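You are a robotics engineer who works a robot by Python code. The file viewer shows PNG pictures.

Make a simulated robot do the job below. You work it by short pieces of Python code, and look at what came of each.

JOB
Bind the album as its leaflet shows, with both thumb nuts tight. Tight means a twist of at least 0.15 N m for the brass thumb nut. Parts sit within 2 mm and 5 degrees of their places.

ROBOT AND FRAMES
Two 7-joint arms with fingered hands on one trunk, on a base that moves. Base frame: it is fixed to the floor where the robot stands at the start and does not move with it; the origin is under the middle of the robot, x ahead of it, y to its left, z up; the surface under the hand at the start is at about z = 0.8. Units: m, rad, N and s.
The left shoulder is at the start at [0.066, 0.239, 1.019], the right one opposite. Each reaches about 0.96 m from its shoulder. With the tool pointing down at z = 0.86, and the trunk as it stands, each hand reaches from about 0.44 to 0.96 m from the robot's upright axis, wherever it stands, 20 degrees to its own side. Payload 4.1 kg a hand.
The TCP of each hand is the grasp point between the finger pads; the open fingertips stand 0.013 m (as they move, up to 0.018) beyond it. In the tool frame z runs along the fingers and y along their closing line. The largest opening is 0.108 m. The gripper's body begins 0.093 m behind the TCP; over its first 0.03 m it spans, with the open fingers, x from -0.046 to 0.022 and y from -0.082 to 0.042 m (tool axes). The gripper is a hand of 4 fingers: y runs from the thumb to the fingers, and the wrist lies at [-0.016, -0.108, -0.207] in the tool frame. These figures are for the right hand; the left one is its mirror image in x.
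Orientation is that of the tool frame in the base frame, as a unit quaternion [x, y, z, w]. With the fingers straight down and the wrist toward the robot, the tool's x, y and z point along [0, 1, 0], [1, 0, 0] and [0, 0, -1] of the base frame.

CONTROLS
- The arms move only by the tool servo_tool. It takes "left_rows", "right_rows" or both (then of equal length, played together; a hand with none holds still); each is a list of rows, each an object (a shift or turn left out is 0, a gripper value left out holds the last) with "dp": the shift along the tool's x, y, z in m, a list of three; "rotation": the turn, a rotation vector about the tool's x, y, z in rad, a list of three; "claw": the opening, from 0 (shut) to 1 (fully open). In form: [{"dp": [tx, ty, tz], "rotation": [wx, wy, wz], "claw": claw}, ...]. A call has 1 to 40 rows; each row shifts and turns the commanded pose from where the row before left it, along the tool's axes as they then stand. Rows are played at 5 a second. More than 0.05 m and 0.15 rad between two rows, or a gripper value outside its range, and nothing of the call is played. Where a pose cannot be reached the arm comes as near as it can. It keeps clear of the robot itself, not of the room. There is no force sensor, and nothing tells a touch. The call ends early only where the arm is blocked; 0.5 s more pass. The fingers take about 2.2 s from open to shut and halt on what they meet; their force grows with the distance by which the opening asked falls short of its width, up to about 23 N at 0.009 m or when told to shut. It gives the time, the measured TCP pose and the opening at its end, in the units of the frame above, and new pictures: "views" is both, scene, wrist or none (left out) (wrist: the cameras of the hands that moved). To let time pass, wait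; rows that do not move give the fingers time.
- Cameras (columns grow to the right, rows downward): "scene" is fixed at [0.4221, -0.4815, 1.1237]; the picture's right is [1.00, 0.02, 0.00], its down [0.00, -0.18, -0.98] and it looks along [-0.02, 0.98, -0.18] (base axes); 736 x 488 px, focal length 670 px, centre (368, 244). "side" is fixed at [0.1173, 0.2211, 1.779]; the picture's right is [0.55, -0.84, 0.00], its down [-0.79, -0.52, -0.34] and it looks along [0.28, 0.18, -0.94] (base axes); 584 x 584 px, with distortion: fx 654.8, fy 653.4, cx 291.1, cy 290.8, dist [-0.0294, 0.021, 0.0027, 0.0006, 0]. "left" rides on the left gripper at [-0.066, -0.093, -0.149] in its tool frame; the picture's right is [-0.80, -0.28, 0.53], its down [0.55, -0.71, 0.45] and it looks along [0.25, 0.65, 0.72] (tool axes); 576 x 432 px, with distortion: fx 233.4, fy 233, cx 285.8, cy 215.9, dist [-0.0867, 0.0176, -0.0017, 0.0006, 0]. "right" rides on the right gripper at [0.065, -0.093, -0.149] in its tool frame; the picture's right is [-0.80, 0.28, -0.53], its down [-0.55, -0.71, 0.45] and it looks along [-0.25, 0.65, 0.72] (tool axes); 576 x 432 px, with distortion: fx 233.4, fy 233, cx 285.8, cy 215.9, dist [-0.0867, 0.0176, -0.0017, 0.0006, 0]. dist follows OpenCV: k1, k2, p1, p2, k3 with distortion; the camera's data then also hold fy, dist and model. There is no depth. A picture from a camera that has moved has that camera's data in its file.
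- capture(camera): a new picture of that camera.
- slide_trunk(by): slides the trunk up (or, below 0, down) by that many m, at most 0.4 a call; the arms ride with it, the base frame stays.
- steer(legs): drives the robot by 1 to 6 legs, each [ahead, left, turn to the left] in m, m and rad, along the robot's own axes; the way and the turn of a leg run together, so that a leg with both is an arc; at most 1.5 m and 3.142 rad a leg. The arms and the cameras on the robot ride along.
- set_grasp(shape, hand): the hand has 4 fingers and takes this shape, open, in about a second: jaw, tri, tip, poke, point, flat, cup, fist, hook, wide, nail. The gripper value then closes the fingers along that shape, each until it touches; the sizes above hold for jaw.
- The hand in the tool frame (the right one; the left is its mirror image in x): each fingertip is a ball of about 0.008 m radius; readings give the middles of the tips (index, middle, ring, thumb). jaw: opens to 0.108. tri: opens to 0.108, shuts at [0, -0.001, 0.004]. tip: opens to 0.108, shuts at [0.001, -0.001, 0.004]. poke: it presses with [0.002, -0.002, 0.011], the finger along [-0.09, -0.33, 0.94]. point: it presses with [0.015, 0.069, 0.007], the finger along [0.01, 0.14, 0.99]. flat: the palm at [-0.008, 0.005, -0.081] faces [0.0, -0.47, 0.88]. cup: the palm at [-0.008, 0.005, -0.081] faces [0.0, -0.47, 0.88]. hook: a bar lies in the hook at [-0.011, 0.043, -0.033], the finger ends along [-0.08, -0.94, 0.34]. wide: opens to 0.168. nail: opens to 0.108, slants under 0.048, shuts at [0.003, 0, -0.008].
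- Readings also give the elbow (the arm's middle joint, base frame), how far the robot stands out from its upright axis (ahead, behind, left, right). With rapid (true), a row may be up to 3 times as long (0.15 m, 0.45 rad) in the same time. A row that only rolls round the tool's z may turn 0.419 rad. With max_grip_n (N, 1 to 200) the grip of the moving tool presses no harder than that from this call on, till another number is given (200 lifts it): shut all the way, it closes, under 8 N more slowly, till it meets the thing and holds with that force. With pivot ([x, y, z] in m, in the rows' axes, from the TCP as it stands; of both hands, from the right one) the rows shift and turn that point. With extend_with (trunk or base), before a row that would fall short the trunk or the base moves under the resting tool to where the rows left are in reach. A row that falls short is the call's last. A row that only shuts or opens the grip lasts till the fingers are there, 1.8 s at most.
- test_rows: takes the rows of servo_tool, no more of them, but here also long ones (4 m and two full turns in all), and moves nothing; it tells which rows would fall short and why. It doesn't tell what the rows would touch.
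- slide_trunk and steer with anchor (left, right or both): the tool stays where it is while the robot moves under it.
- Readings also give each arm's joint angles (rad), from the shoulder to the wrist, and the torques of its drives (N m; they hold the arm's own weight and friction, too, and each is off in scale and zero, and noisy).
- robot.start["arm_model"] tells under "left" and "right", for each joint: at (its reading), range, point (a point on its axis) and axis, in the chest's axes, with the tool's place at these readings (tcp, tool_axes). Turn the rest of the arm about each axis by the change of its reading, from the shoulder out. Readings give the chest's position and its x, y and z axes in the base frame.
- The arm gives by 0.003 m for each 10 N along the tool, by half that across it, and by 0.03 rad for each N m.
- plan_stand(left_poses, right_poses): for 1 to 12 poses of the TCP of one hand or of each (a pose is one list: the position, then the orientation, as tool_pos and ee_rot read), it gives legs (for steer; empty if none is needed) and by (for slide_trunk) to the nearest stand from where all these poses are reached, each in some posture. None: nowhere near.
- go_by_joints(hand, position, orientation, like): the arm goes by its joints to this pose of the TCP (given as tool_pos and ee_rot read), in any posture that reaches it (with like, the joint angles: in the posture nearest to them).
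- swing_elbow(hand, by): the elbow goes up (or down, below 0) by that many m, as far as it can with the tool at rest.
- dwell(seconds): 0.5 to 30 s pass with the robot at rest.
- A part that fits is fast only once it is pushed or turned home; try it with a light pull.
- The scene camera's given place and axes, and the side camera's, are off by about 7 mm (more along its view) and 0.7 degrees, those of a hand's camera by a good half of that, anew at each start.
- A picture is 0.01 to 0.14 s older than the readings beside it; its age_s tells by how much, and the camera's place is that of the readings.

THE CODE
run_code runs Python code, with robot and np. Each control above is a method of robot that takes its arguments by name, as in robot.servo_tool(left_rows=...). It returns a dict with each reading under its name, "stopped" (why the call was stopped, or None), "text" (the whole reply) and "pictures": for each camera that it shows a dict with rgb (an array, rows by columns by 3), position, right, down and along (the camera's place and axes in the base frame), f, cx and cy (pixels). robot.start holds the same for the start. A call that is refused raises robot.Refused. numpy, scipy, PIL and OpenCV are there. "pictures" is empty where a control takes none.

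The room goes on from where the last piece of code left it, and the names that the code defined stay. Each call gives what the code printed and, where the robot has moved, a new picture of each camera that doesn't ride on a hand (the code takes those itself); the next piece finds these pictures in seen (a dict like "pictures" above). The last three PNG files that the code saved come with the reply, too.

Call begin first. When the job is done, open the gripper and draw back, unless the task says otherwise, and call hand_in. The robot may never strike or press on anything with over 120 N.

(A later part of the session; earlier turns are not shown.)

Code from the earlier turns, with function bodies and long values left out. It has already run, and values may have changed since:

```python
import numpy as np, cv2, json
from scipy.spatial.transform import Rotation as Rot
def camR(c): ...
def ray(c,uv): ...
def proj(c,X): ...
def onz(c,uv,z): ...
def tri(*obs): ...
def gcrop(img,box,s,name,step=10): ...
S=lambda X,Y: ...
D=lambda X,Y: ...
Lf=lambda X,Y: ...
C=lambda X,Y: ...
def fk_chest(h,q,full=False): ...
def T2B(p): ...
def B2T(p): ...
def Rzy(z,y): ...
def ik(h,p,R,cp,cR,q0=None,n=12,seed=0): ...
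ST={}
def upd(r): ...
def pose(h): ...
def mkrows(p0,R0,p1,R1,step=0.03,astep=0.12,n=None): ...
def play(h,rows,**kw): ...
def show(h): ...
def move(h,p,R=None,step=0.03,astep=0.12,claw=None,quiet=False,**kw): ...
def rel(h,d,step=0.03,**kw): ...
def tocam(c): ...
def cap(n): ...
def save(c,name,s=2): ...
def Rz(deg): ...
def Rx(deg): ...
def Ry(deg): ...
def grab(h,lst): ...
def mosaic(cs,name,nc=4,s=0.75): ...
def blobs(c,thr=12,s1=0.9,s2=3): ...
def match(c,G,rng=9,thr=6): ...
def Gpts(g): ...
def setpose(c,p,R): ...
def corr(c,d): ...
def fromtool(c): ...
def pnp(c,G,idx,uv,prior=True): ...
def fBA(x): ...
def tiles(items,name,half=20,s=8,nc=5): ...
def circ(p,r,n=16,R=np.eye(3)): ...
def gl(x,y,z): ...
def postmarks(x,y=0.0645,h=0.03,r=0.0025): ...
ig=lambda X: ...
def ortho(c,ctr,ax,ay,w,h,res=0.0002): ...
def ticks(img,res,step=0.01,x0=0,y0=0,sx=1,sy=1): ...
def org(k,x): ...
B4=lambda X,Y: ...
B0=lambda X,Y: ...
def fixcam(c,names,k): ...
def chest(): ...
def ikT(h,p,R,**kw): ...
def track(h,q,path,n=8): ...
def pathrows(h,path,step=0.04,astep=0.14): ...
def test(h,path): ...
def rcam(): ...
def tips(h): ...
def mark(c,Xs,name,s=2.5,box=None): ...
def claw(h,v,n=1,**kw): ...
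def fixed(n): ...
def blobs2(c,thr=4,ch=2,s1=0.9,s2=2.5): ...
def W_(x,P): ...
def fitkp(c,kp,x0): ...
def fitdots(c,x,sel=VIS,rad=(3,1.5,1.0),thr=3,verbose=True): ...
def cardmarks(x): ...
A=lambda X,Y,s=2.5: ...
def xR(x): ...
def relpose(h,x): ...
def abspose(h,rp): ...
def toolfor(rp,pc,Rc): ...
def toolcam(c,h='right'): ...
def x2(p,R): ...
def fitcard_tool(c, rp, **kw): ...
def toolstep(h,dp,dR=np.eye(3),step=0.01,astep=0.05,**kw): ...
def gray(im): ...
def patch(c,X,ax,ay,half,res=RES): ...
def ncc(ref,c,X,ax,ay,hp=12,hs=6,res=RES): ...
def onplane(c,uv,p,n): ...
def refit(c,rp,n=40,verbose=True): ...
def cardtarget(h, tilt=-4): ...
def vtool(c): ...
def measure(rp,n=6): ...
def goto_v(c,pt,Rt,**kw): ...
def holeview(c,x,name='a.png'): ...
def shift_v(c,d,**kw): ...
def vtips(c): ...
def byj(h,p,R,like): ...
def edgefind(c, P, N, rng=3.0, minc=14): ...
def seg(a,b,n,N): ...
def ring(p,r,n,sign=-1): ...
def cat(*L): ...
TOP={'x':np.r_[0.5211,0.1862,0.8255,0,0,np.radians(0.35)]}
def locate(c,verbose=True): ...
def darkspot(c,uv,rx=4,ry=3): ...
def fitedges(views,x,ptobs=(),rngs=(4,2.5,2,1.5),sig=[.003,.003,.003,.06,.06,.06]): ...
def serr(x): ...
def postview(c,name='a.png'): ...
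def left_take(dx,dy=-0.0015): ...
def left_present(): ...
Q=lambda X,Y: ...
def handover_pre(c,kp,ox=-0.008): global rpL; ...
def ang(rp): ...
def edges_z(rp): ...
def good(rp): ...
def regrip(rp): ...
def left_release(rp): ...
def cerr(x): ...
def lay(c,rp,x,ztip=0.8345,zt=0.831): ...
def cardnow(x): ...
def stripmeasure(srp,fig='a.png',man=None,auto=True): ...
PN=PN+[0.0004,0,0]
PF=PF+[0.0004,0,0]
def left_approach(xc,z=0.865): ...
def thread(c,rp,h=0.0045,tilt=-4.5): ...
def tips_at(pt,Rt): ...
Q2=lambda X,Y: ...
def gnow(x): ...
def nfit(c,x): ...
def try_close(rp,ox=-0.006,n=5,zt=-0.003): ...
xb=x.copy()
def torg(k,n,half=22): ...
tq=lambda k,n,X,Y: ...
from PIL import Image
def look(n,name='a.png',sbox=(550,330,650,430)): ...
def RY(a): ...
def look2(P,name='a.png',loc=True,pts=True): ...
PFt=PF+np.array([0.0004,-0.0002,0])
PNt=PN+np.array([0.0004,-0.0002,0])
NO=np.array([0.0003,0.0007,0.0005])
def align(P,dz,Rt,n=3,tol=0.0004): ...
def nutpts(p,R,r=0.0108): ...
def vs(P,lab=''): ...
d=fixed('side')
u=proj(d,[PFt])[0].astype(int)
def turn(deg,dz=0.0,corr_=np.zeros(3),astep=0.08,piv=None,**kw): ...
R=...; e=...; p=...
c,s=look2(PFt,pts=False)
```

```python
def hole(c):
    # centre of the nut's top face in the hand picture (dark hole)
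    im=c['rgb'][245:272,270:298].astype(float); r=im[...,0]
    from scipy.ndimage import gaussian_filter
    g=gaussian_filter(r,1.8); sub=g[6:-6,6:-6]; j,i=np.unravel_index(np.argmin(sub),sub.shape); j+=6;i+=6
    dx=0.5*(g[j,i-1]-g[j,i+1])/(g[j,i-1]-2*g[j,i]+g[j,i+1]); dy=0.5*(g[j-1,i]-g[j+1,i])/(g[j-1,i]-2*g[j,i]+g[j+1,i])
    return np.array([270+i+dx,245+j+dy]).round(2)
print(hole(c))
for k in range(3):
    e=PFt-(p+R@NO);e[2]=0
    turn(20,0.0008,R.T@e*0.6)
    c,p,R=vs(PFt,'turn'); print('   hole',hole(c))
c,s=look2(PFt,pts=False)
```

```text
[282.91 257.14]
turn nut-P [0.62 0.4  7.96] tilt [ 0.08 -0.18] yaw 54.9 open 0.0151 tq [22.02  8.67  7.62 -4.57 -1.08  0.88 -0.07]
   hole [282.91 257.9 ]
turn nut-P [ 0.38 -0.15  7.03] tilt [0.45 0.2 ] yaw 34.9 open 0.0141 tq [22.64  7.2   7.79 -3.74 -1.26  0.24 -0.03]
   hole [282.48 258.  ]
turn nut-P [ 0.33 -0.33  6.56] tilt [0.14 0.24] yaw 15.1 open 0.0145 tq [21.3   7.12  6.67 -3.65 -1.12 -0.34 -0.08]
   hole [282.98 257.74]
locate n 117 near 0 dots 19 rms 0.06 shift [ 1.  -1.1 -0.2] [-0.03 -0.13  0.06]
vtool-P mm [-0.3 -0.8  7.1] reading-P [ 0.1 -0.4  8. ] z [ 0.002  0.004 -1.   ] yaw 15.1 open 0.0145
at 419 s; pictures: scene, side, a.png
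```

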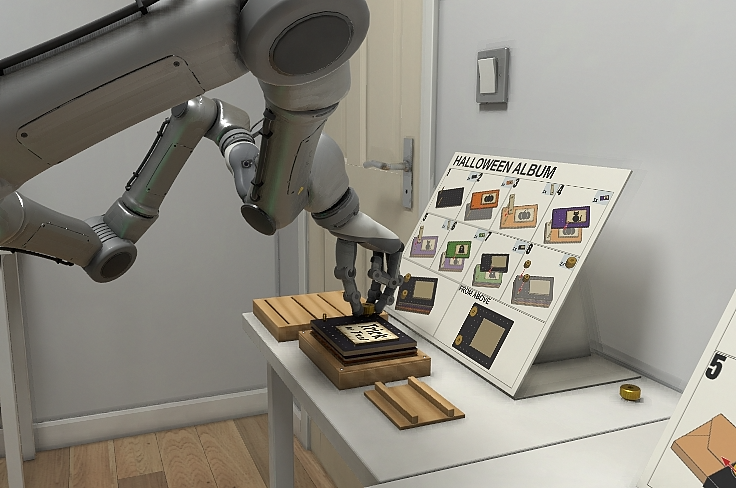

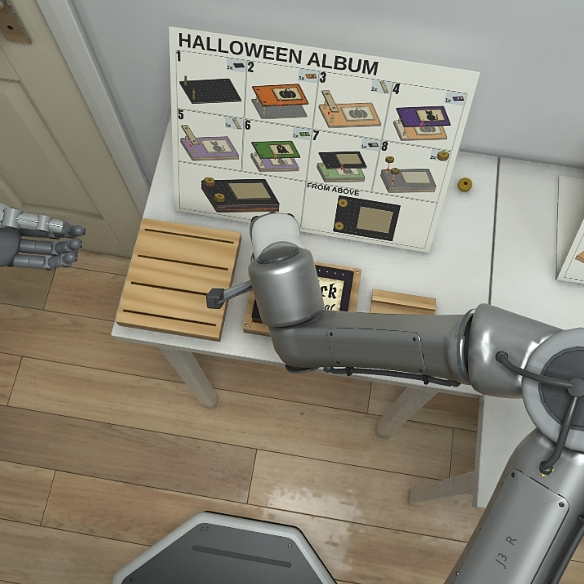

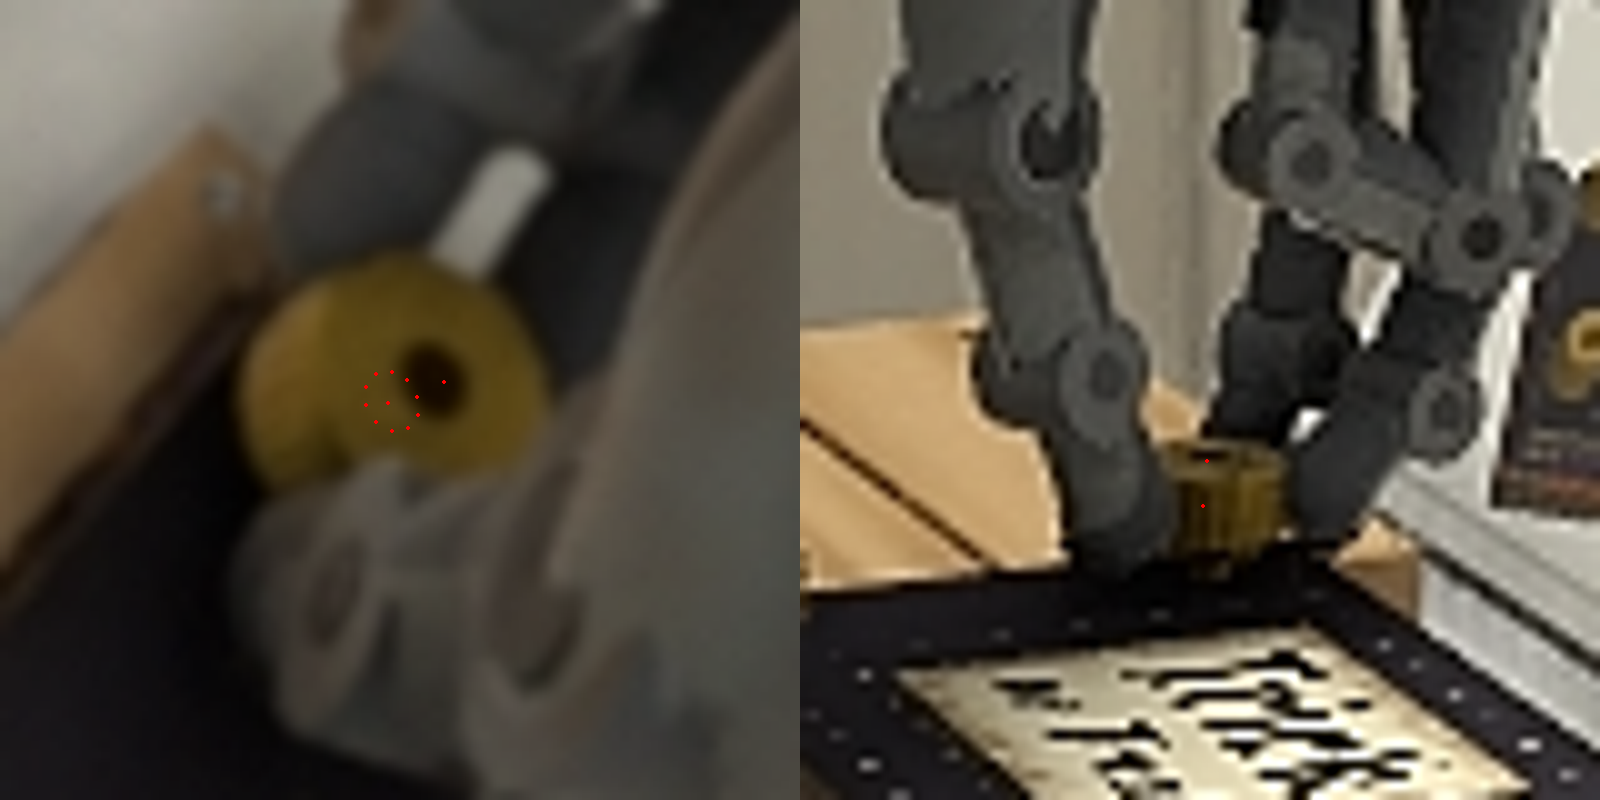

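```python
for k in range(3):
    toolstep('right',np.array([0,0,0.001]),step=0.0005)
    c,p,R=vs(PFt,'down'); print('   hole',hole(c))
c,s=look2(PFt,pts=False)
```

```text
down nut-P [ 0.31 -0.33  6.5 ] tilt [0.15 0.14] yaw 15.2 open 0.0143 tq [20.8   8.12  6.79 -3.21 -1.08 -0.24 -0.05]
   hole [283.07 257.68]
down nut-P [ 0.42 -0.32  6.04] tilt [0.17 0.16] yaw 15.2 open 0.0153 tq [19.41  6.72  6.46 -3.11 -1.11 -0.24 -0.04]
   hole [283.31 257.67]
down nut-P [ 0.18 -0.22  5.53] tilt [0.25 0.17] yaw 15.2 open 0.0162 tq [18.51  5.34  6.38 -2.48 -0.8   0.09  0.03]
   hole [283.79 257.35]
locate n 116 near 0 dots 19 rms 0.06 shift [ 1.1  0.4 -0.2] [ 0.04 -0.13 -0.02]
vtool-P mm [-0.4 -0.7  6. ] reading-P [-1.4 -0.5  6.6] z [ 0.004  0.003 -1.   ] yaw 15.2 open 0.0162
at 421 s; pictures: scene, side, a.png
```

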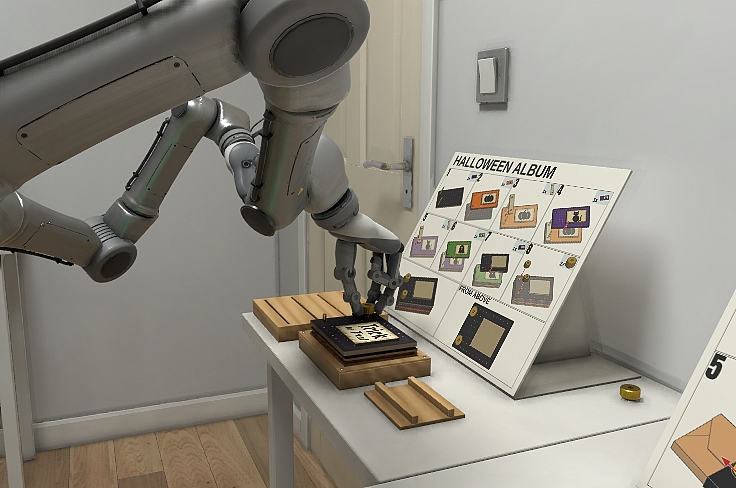

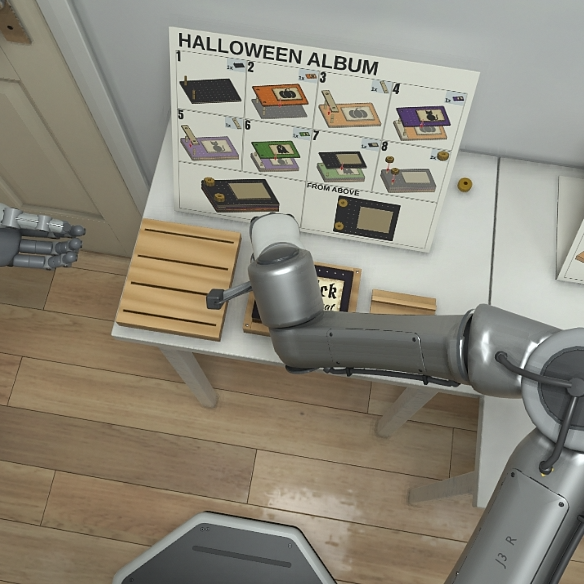

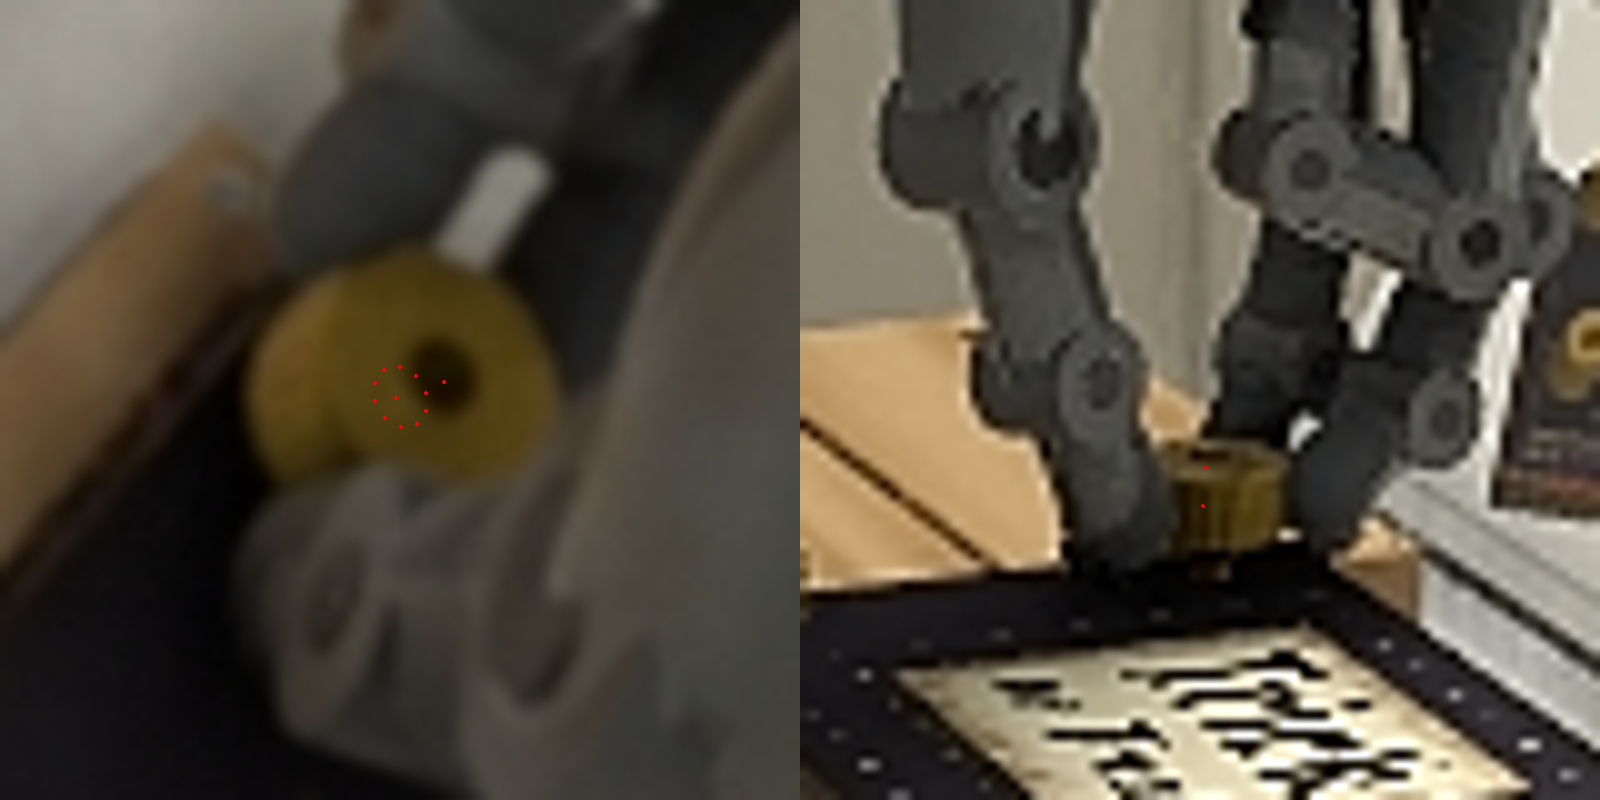

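```python
for k in range(2):
    e=PFt-(p+R@NO);e[2]=0
    turn(30,0.0,R.T@e*0.5)
    c,p,R=vs(PFt,'turn'); print('   hole',hole(c))
c,s=look2(PFt,pts=False); show('right')
```

```text
turn nut-P [ 0.61 -0.63  5.29] tilt [0.37 0.28] yaw -14.8 open 0.0151 tq [19.18  7.78  5.65 -3.35 -0.92 -0.43 -0.06]
   hole [283.84 257.72]
turn nut-P [ 0.23 -0.66  5.48] tilt [0.6  0.15] yaw -44.9 open 0.0151 tq [19.91 10.19  5.62 -3.64 -1.17 -0.46 -0.03]
   hole [284.04 257.74]
locate n 64 near 0 dots 13 rms 0.09 shift [-0.6 -0.7 -0.1] [-0.01 -0.09 -0.03]
vtool-P mm [-0.5 -0.4  6. ] reading-P [-1.4 -0.   6.4] z [ 0.01   0.003 -1.   ] yaw -44.9 open 0.0151
right p [0.5529 0.2509 0.8584] y [ 0.708 -0.706  0.005] z [ 0.008  0.001 -1.   ] open 0.0151 q [2.047, 0.504, -1.888, 1.861, 1.515, -1.436, 2.484]
at 425 s; pictures: scene, side, a.png
```

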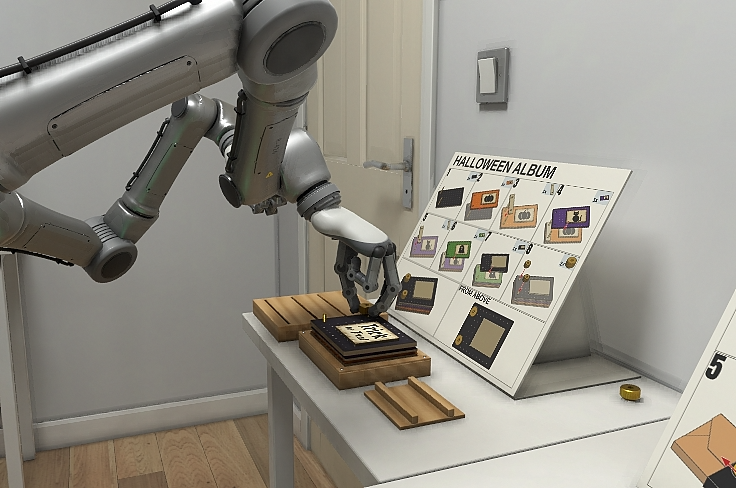

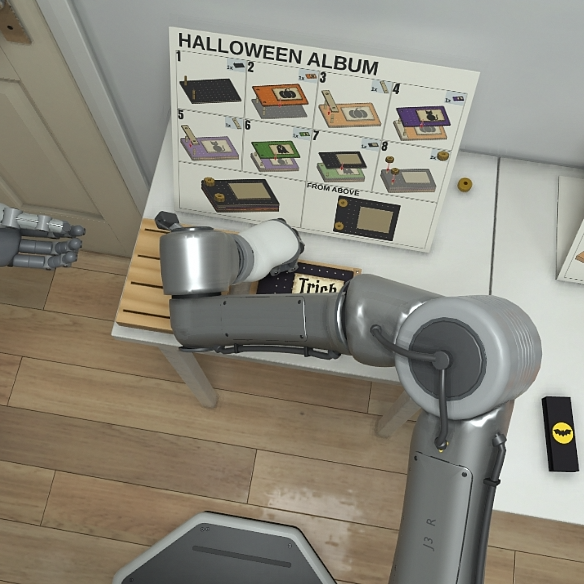

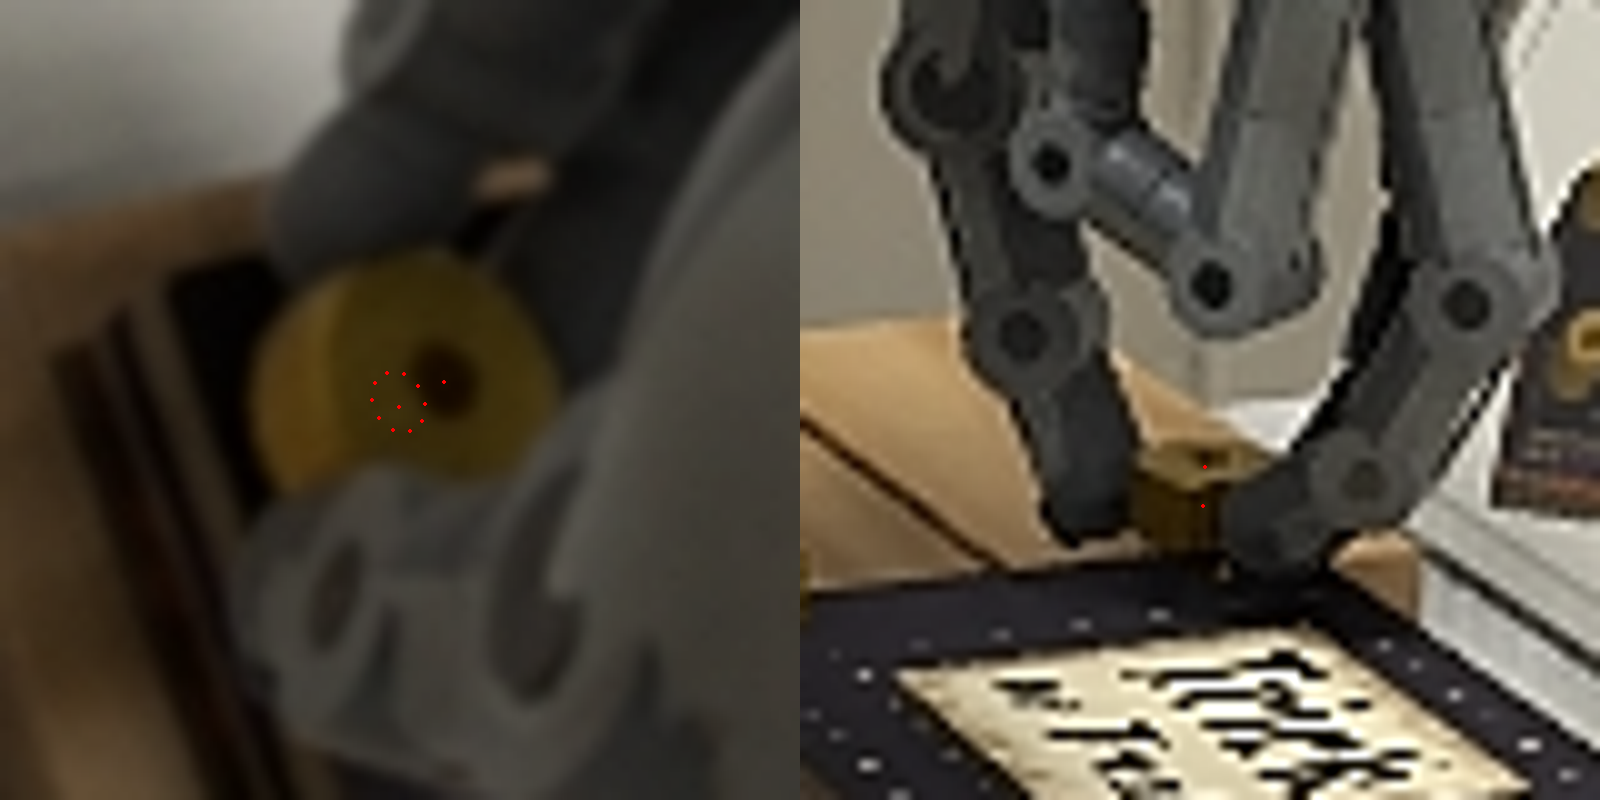

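```python
toolstep('right',np.array([0,0,-0.0015]),step=0.0008)
claw('right',0.29,4)
c,p,R=vs(PFt,'open')
turn(-170,0,astep=0.14)
c,p,R=vs(PFt,'back'); print(hole(c))
c,s=look2(PFt,pts=False); show('right')
```

```text
open nut-P [-0.2  -0.2   4.41] tilt [0.52 0.08] yaw -44.9 open 0.031 tq [22.25 11.95  6.55 -3.66 -1.49 -0.6   0.  ]
back nut-P [-1.21  0.03  5.2 ] tilt [0.23 0.35] yaw 125.1 open 0.031 tq [26.13  9.23  8.29 -1.78 -0.31  0.33  0.04]
[284.25 256.84]
locate n 42 near 0 dots 29 rms 0.04 shift [1.  1.1 0.3] [ 0.12 -0.14 -0.03]
vtool-P mm [-0.6 -0.4  5.7] reading-P [-0.2  0.6  6.1] z [ 0.004  0.006 -1.   ] yaw 125.1 open 0.031
right p [0.554  0.2515 0.8581] y [-0.575  0.818  0.001] z [ 0.006  0.005 -1.   ] open 0.031 q [1.623, 0.658, -1.325, 1.368, 2.32, -1.318, -1.218]
at 433 s; pictures: scene, side, a.png
```

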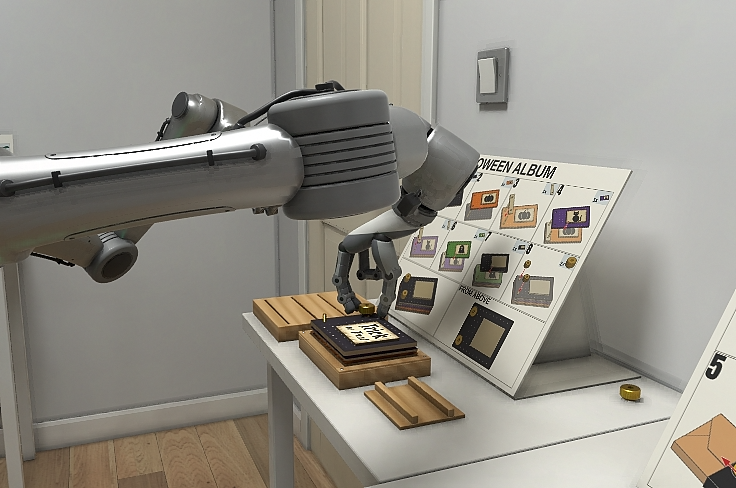

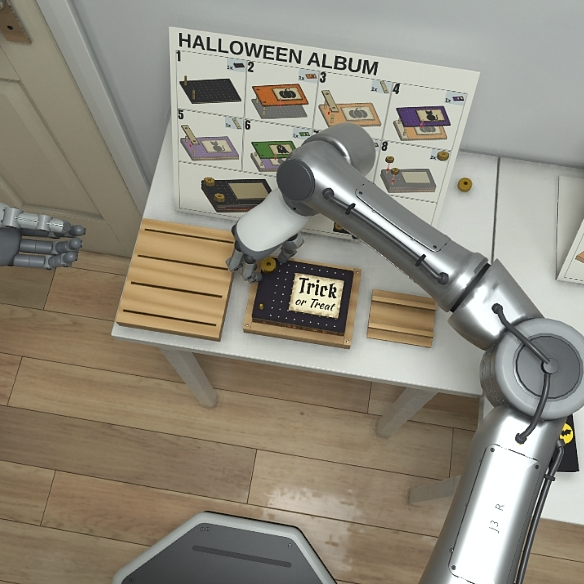

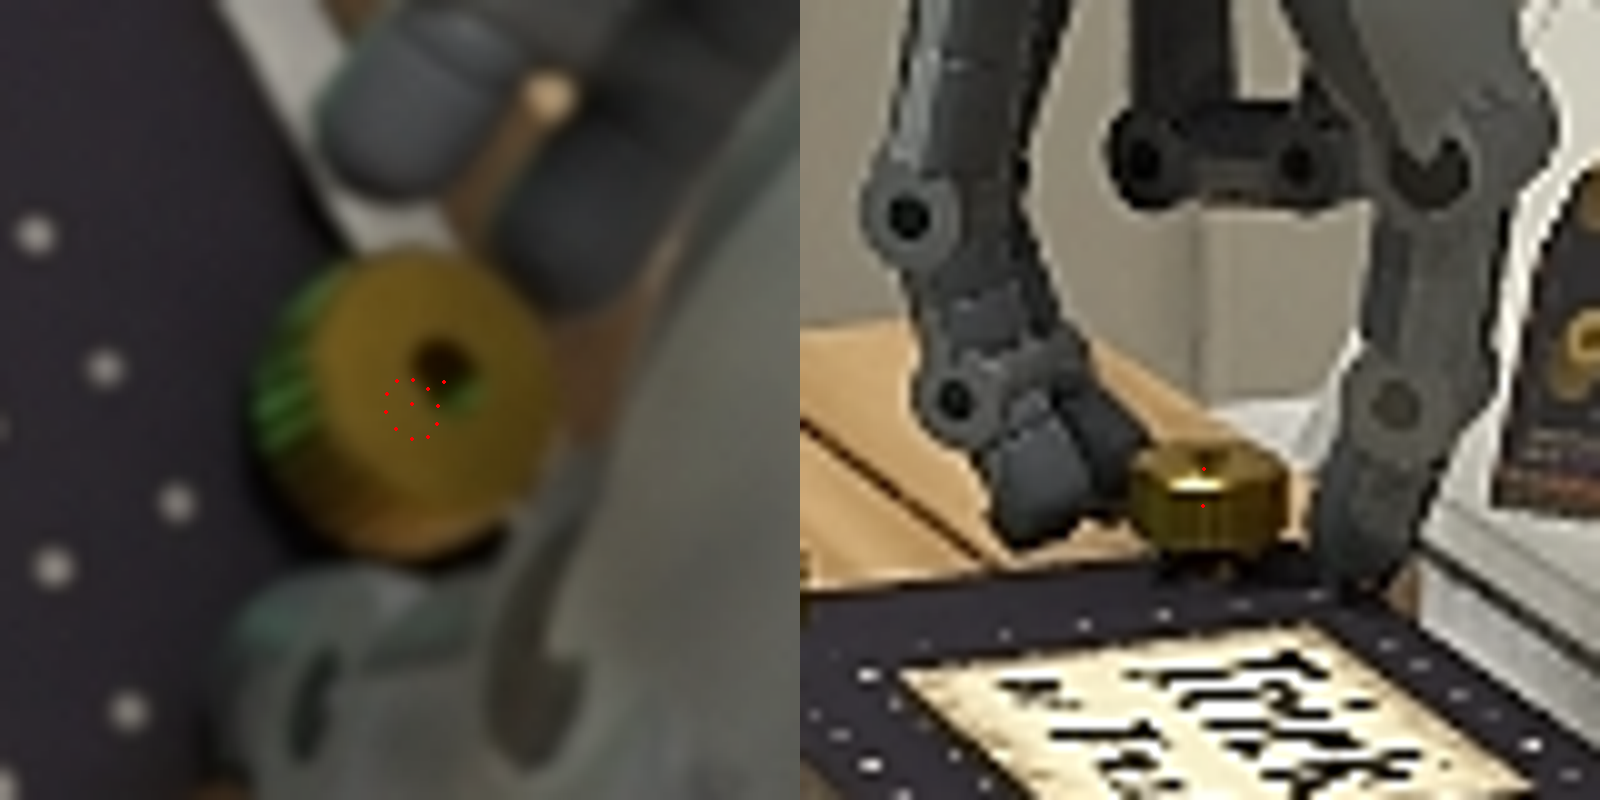

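```python
import cv2
def nutpatch(s,P):
    u=proj(s,[P])[0].round().astype(int)
    g=s['rgb'][u[1]-14:u[1]+12,u[0]-16:u[0]+16].astype(np.float32)
    return cv2.resize(g,None,fx=10,fy=10,interpolation=cv2.INTER_CUBIC)
def nuth(s,P,ref):
    a=nutpatch(s,P); t=ref[60:180,90:240]
    m=cv2.matchTemplate(a,t,cv2.TM_CCOEFF_NORMED); j,i=np.unravel_index(np.argmax(m),m.shape)
    k=np.linalg.norm(proj(s,[P])[0]-proj(s,[P+[0,0,0.001]])[0])*10
    return round((j-60)/k,2),round((i-90)/k,2),round(float(m.max()),2)
REF_F=nutpatch(s,PFt)
def nutpos(c,P):
    # top hole of the nut from hand camera, assuming it lies on the post axis
    o,d=ray(c,hole(c))
    return o,d
def stroke(P,zt,grip=8,push=0.0012,dz=0.0005,deg=170,seg=3,verbose=True):
    align(P,zt,RY(125),n=2,tol=0.0006)
    claw('right',0.0,3,max_grip_n=grip)
    toolstep('right',np.array([0,0,push]),step=0.0006)
    c,p,R=vs(P,'grip')
    for k in range(seg):
        e=P-(p+R@NO);e[2]=0
        r=turn(deg/seg,dz/seg,R.T@e*0.5,astep=0.1)
        c,p,R=vs(P,'turn')
        if r.get('stopped'): break
    return c
def unwind(P,lift=0.001):
    toolstep('right',np.array([0,0,-lift]),step=0.0008)
    claw('right',0.29,4)
    p,R=pose('right'); yaw=np.degrees(np.arctan2(R[1,1],R[0,1]))
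    turn(yaw-125,0,astep=0.14)
    c,p,R=vs(P,'back')
    return c
stroke(PFt,0.0060)
c=unwind(PFt)
c,s=look2(PFt,pts=False); print('sank, right, score',nuth(s,PFt,REF_F))
```

```text
err [ 1.2 -0.   0.3] tilt [-0.35  0.23 -0.1 ]
err [-0.5 -1.2  0.8] tilt [ 0.26 -0.07 -0.07]
grip nut-P [ 0.01 -0.3   5.9 ] tilt [-0.1  -0.15] yaw 125.0 open 0.0165 tq [24.78 11.33  7.9  -1.87 -0.48 -0.41  0.03]
turn nut-P [ 0.46 -0.79  4.79] tilt [ 0.02 -0.16] yaw 68.1 open 0.017 tq [22.26  9.24  7.63 -3.94 -1.31  0.81 -0.12]
turn nut-P [-0.4  -1.11  5.17] tilt [0.31 0.11] yaw 11.1 open 0.016 tq [21.2   7.58  6.43 -3.08 -0.92 -0.34 -0.08]
turn nut-P [ 0.04 -0.69  4.82] tilt [0.02 0.08] yaw -45.6 open 0.0146 tq [22.22 11.56  6.21 -3.87 -1.79 -0.48  0.01]
back nut-P [-0.38 -0.03  5.17] tilt [-0.03  0.3 ] yaw 125.2 open 0.0321 tq [26.44 10.36  8.3  -1.61 -0.32  0.38 -0.02]
locate n 42 near 0 dots 29 rms 0.06 shift [ 0.3  1.3 -0.3] [ 0.11 -0.11 -0.02]
vtool-P mm [ 0.3 -0.4  5.7] reading-P [ 0.4 -0.2  5.9] z [-0.     0.005 -1.   ] yaw 125.2 open 0.0321
sank, right, score (np.float64(0.15), np.float64(0.3), 0.94)
at 453 s; pictures: scene, side, a.png
```

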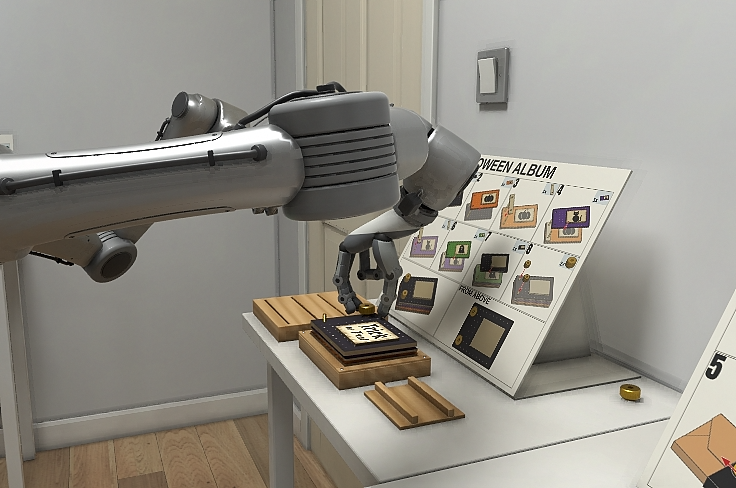

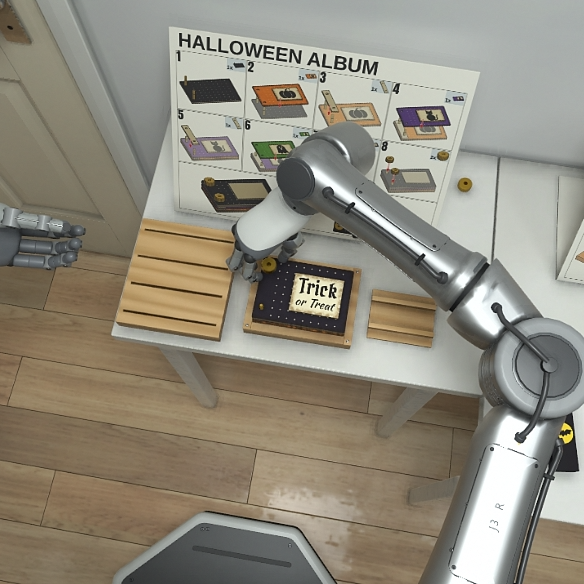

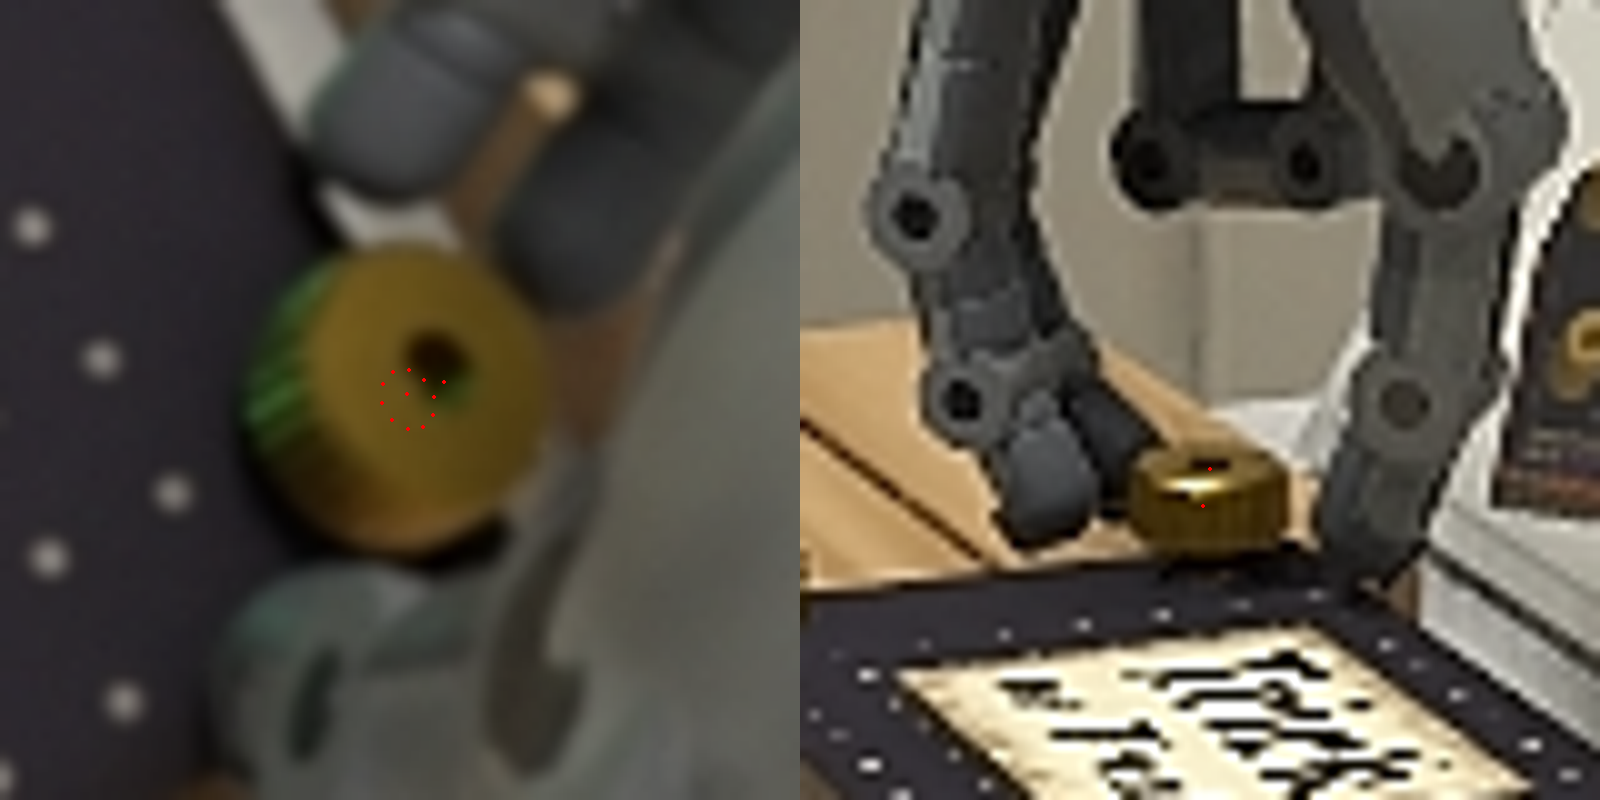

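```python
HIST=[REF_F,nutpatch(s,PFt)]
for k in range(2):
    stroke(PFt,0.0056-0.0004*k)
    c=unwind(PFt)
    s=fixed('scene'); HIST.append(nutpatch(s,PFt))
def showhist(H,name='b.png'):
    im=np.clip(np.hstack(H[-5:]),0,255).astype(np.uint8).copy()
    im[::20,::4]=[255,0,0]
    Image.fromarray(im).save(name)
showhist(HIST)
c,s=look2(PFt,pts=False)
```

```text
err [ 0.4  0.  -0.1] tilt [-0.3  -0.02 -0.2 ]
grip nut-P [-0.18  0.07  5.02] tilt [-0.01  0.17] yaw 125.0 open 0.0156 tq [25.42 10.36  8.27 -1.79 -0.69  0.53 -0.1 ]
turn nut-P [-0.01 -0.15  4.8 ] tilt [-0.36 -0.06] yaw 68.7 open 0.0148 tq [23.05  7.92  7.91 -3.45 -1.2   0.92 -0.09]
turn nut-P [ 0.6  -0.91  4.74] tilt [-0.21 -0.09] yaw 11.8 open 0.0148 tq [22.22  9.01  6.75 -4.24 -1.41 -0.71 -0.07]
turn nut-P [ 0.23 -1.19  4.91] tilt [0.01 0.11] yaw -44.9 open 0.0148 tq [22.23 12.63  6.06 -4.67 -2.06 -0.97  0.04]
back nut-P [-0.27  0.    4.67] tilt [-0.03  0.03] yaw 125.2 open 0.0301 tq [26.78  9.66  8.17 -1.69 -0.24  0.18  0.05]
err [ 0.3 -0.   0. ] tilt [-0.03 -0.03 -0.18]
grip nut-P [0.08 0.68 4.37] tilt [-0.1  -0.16] yaw 125.0 open 0.0151 tq [24.88  9.85  8.02 -2.08 -0.64  0.1  -0.11]
turn nut-P [ 0.69 -0.03  4.11] tilt [-0.03 -0.1 ] yaw 68.0 open 0.0141 tq [23.54  8.15  8.25 -3.52 -1.13  0.95 -0.04]
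turn nut-P [ 0.26 -1.14  5.12] tilt [-0.09  0.03] yaw 11.5 open 0.0142 tq [22.86  6.97  8.1  -3.16 -1.73  0.2   0.03]
turn nut-P [-0.33 -0.09  4.82] tilt [0.01 0.17] yaw -45.1 open 0.0144 tq [22.65 10.04  7.27 -3.85 -1.46 -0.33 -0.03]
back nut-P [-1.   -0.28  5.85] tilt [0.02 0.23] yaw 124.7 open 0.0304 tq [26.61 10.64  8.25 -1.23 -0.3   0.4   0.03]
locate n 43 near 0 dots 29 rms 0.19 shift [-1.   0.8  0.8] [-0.06 -0.02 -0.08]
vtool-P mm [-0.4 -0.7  6.3] reading-P [0.7 0.  6.3] z [ 0.     0.004 -1.   ] yaw 124.7 open 0.0304
at 490 s; pictures: scene, side, b.png, a.png
```

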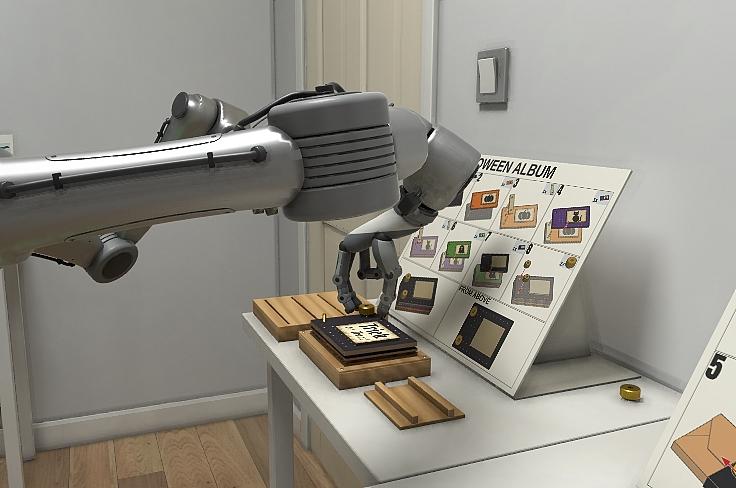

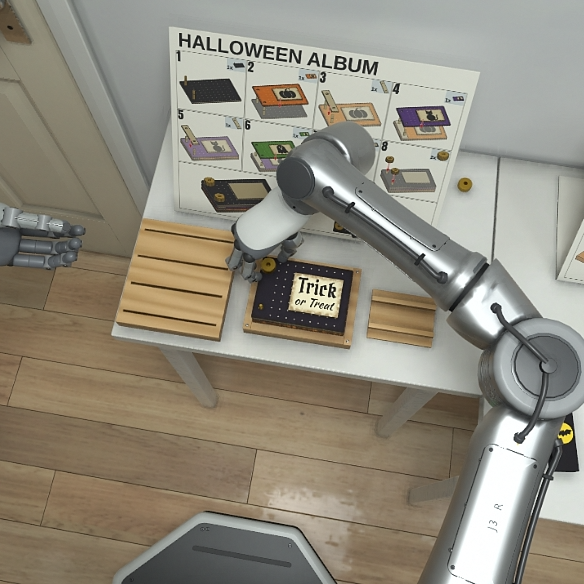

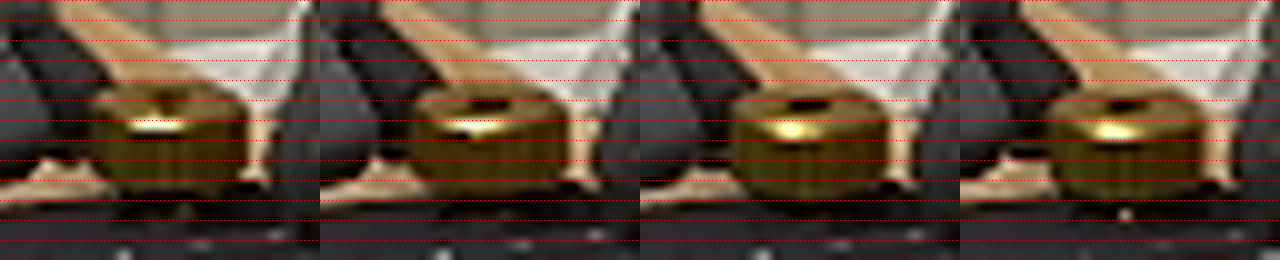

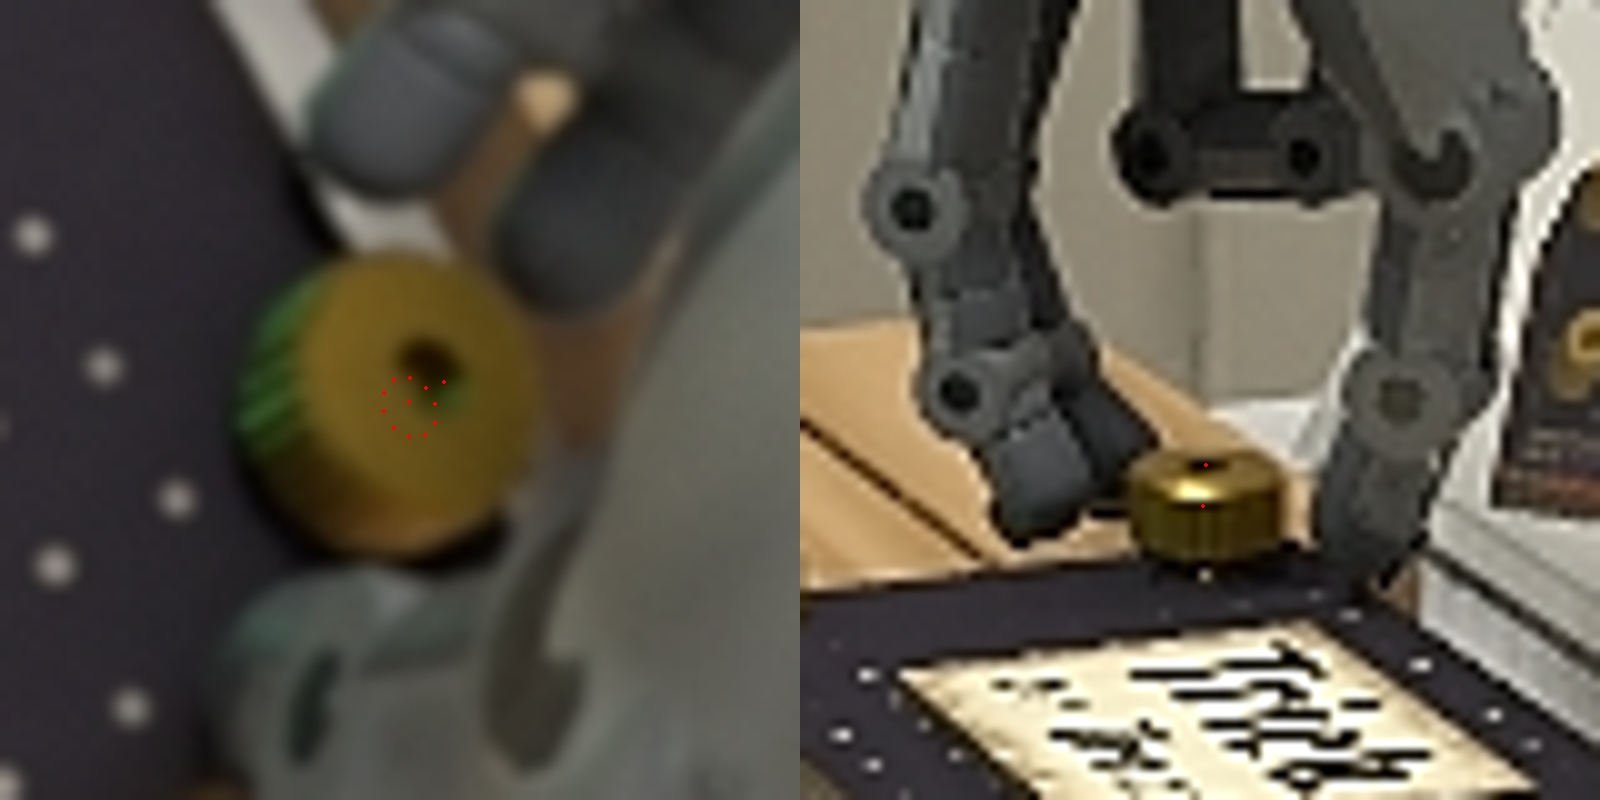

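```python
x=cardnow(xb.copy()); print(x, xb)
```

```text
card offset mm [-0.4 -0.2 18.4] yaw -0.45 thumb [0.5701 0.2313 0.8559]
({'position': array([0.5555, 0.1373, 1.0035]), 'right': array([0.4964, 0.6827, 0.5362]), 'down': array([ 0.8535, -0.2709, -0.4452]), 'along': array([-0.1586,  0.6786, -0.7171]), 'f': 233.4, 'cx': 285.8, 'cy': 215.9, 'fy': 233.0, 'dist': array([-0.0867,  0.0176, -0.0017,  0.0006,  0.    ]), 'model': 'radial', 'age_s': 0.021, 'rgb': array([[[ 31,  29,  27],
        [ 31,  29,  27],
        [ 30,  29,  27],
        ...,
        [131, 131, 123],
        [129, 127, 121],
        [125, 123, 117]],

       [[ 32,  29,  28],
        [ 30,  29,  27],
        [ 29,  28,  25],
        ...,
        [132, 131, 124],
        [130, 128, 122],
        [126, 124, 118]],

       [[ 30,  29,  27],
        [ 30,  28,  26],
        [ 31,  30,  26],
        ...,
        [132, 131, 123],
        [130, 128, 120],
        [127, 125, 118]],

       ...,

       [[176, 142,  98],
        [177, 142,  99],
        [176, 142,  99],
        ...,
        [ 77,  75,  68],
        [ 78,  75,  69],
        [ 78,  74,  68]],

       [[177, 143,  99],
        [175, 141,  98],
        [174, 141,  98],
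        ...,
        [ 77,  75,  68],
        [ 77,  75,  69],
        [ 77,  74,  68]],

       [[176, 142,  98],
        [173, 140,  97],
        [166, 132,  91],
        ...,
        [ 77,  74,  69],
        [ 76,  73,  68],
        [ 75,  72,  67]]], shape=(432, 576, 3), dtype=uint8), 'tool': (array([0.555 , 0.251 , 0.8583]), array([[-0.8225, -0.5688, -0.0025],
       [-0.5688,  0.8225,  0.0058],
       [-0.0012,  0.0062, -1.    ]])), 'hand': 'right'}, array([ 0.5214,  0.1865,  0.8414,  0.001 , -0.0014, -0.002 ])) [ 0.5214  0.1864  0.8415  0.004  -0.     -0.0064]
at 490 s; pictures: none, as the robot has not moved
```

```python
TOP['x']=x[1].copy(); TOP['x'][2]=0.8415; TOP['x'][3:5]=0
for k in range(3):
    stroke(PFt,0.0050-0.0004*k,push=0.0006)
    c=unwind(PFt,0.0006)
    s=fixed('scene'); HIST.append(nutpatch(s,PFt))
showhist(HIST)
c,s=look2(PFt,pts=False); _,x=cardnow(TOP['x'].copy())
```

```text
err [ 1.   0.3 -1.4] tilt [-0.31 -0.02  0.22]
err [-0.3  0.2 -0.2] tilt [ 0.48  0.21 -0.25]
grip nut-P [0.2  0.48 4.56] tilt [ 0.08 -0.43] yaw 125.2 open 0.0148 tq [26.43 11.4   8.5  -1.95 -0.71  0.25 -0.04]
turn nut-P [ 1.49 -0.08  3.81] tilt [ 0.11 -0.88] yaw 68.2 open 0.0147 tq [23.42  7.21  8.7  -2.94 -1.01  1.39  0.06]
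turn nut-P [ 0.61 -0.5   4.47] tilt [-0.07 -0.14] yaw 11.6 open 0.0155 tq [22.72  6.29  8.36 -2.85 -1.82  0.86  0.25]
turn nut-P [-0.37 -0.87  4.19] tilt [ 0.21 -0.47] yaw -44.9 open 0.015 tq [22.79  9.91  7.22 -5.46 -2.86  0.8   0.41]
back nut-P [-0.45  0.41  4.74] tilt [ 0.28 -0.5 ] yaw 125.2 open 0.0321 tq [26.7   9.38  8.43 -1.63 -0.24  0.34  0.01]
err [ 0.5 -0.4 -0.6] tilt [ 0.5   0.28 -0.18]
err [-0.5 -0.3  0.4] tilt [-0.06  0.01  0.39]
grip nut-P [0.73 1.77 3.86] tilt [-0.21  0.2 ] yaw 124.5 open 0.0131 tq [23.96 10.58  7.67 -1.61 -0.43 -0.15 -0.04]
turn nut-P [ 1.43 -0.26  3.2 ] tilt [-0.49  0.03] yaw 68.0 open 0.0143 tq [21.69  7.06  6.62 -2.65 -0.84  0.25  0.03]
turn nut-P [ 0.85 -0.8   2.94] tilt [-0.11  0.34] yaw 11.3 open 0.0142 tq [19.54  5.11  6.39 -2.03 -0.6   0.09  0.  ]
turn nut-P [ 0.17 -1.9   3.26] tilt [0.14 0.18] yaw -45.3 open 0.014 tq [20.83  9.17  6.54 -3.42 -1.02 -0.14 -0.06]
back nut-P [-2.95 -0.18  4.05] tilt [-0.2   0.42] yaw 124.6 open 0.0314 tq [25.69  9.15  7.9  -1.7  -0.47  0.33 -0.05]
err [ 3.   0.2 -0.3] tilt [-0.41 -0.2   0.44]
err [-0.1 -0.4  0. ] tilt [ 0.38 -0.09 -0.07]
grip nut-P [0.92 0.95 3.55] tilt [-0.21 -0.34] yaw 125.0 open 0.0166 tq [24.55 10.3   7.8  -1.56 -0.48 -0.17  0.03]
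turn nut-P [ 1.7  -1.26  3.03] tilt [-0.18 -0.58] yaw 68.7 open 0.0167 tq [20.95  5.93  7.35 -2.52 -0.71  0.81  0.01]
turn nut-P [ 0.23 -1.99  3.72] tilt [-0.14 -0.26] yaw 12.0 open 0.0164 tq [21.27  4.15  7.97 -3.12 -1.44  0.75  0.2 ]
turn nut-P [-0.46 -0.88  4.1 ] tilt [ 0.1  -0.16] yaw -44.8 open 0.015 tq [22.2  11.31  6.46 -4.99 -2.5  -0.24  0.25]
back nut-P [-1.06  1.2   4.04] tilt [ 0.01 -0.41] yaw 125.0 open 0.0317 tq [26.    9.49  7.98 -1.61 -0.38  0.27 -0.02]
locate n 40 near 0 dots 28 rms 0.18 shift [-1.2  2.1  0.7] [-0.53  0.02  0.11]
vtool-P mm [-0.4  0.8  4.5] reading-P [2.1 1.1 4.9] z [ 0.    -0.007 -1.   ] yaw 125.0 open 0.0317
card offset mm [-0.4 -0.1 18.6] yaw -0.19 thumb [0.568  0.2331 0.8541]
at 545 s; pictures: scene, side, b.png, a.png
```

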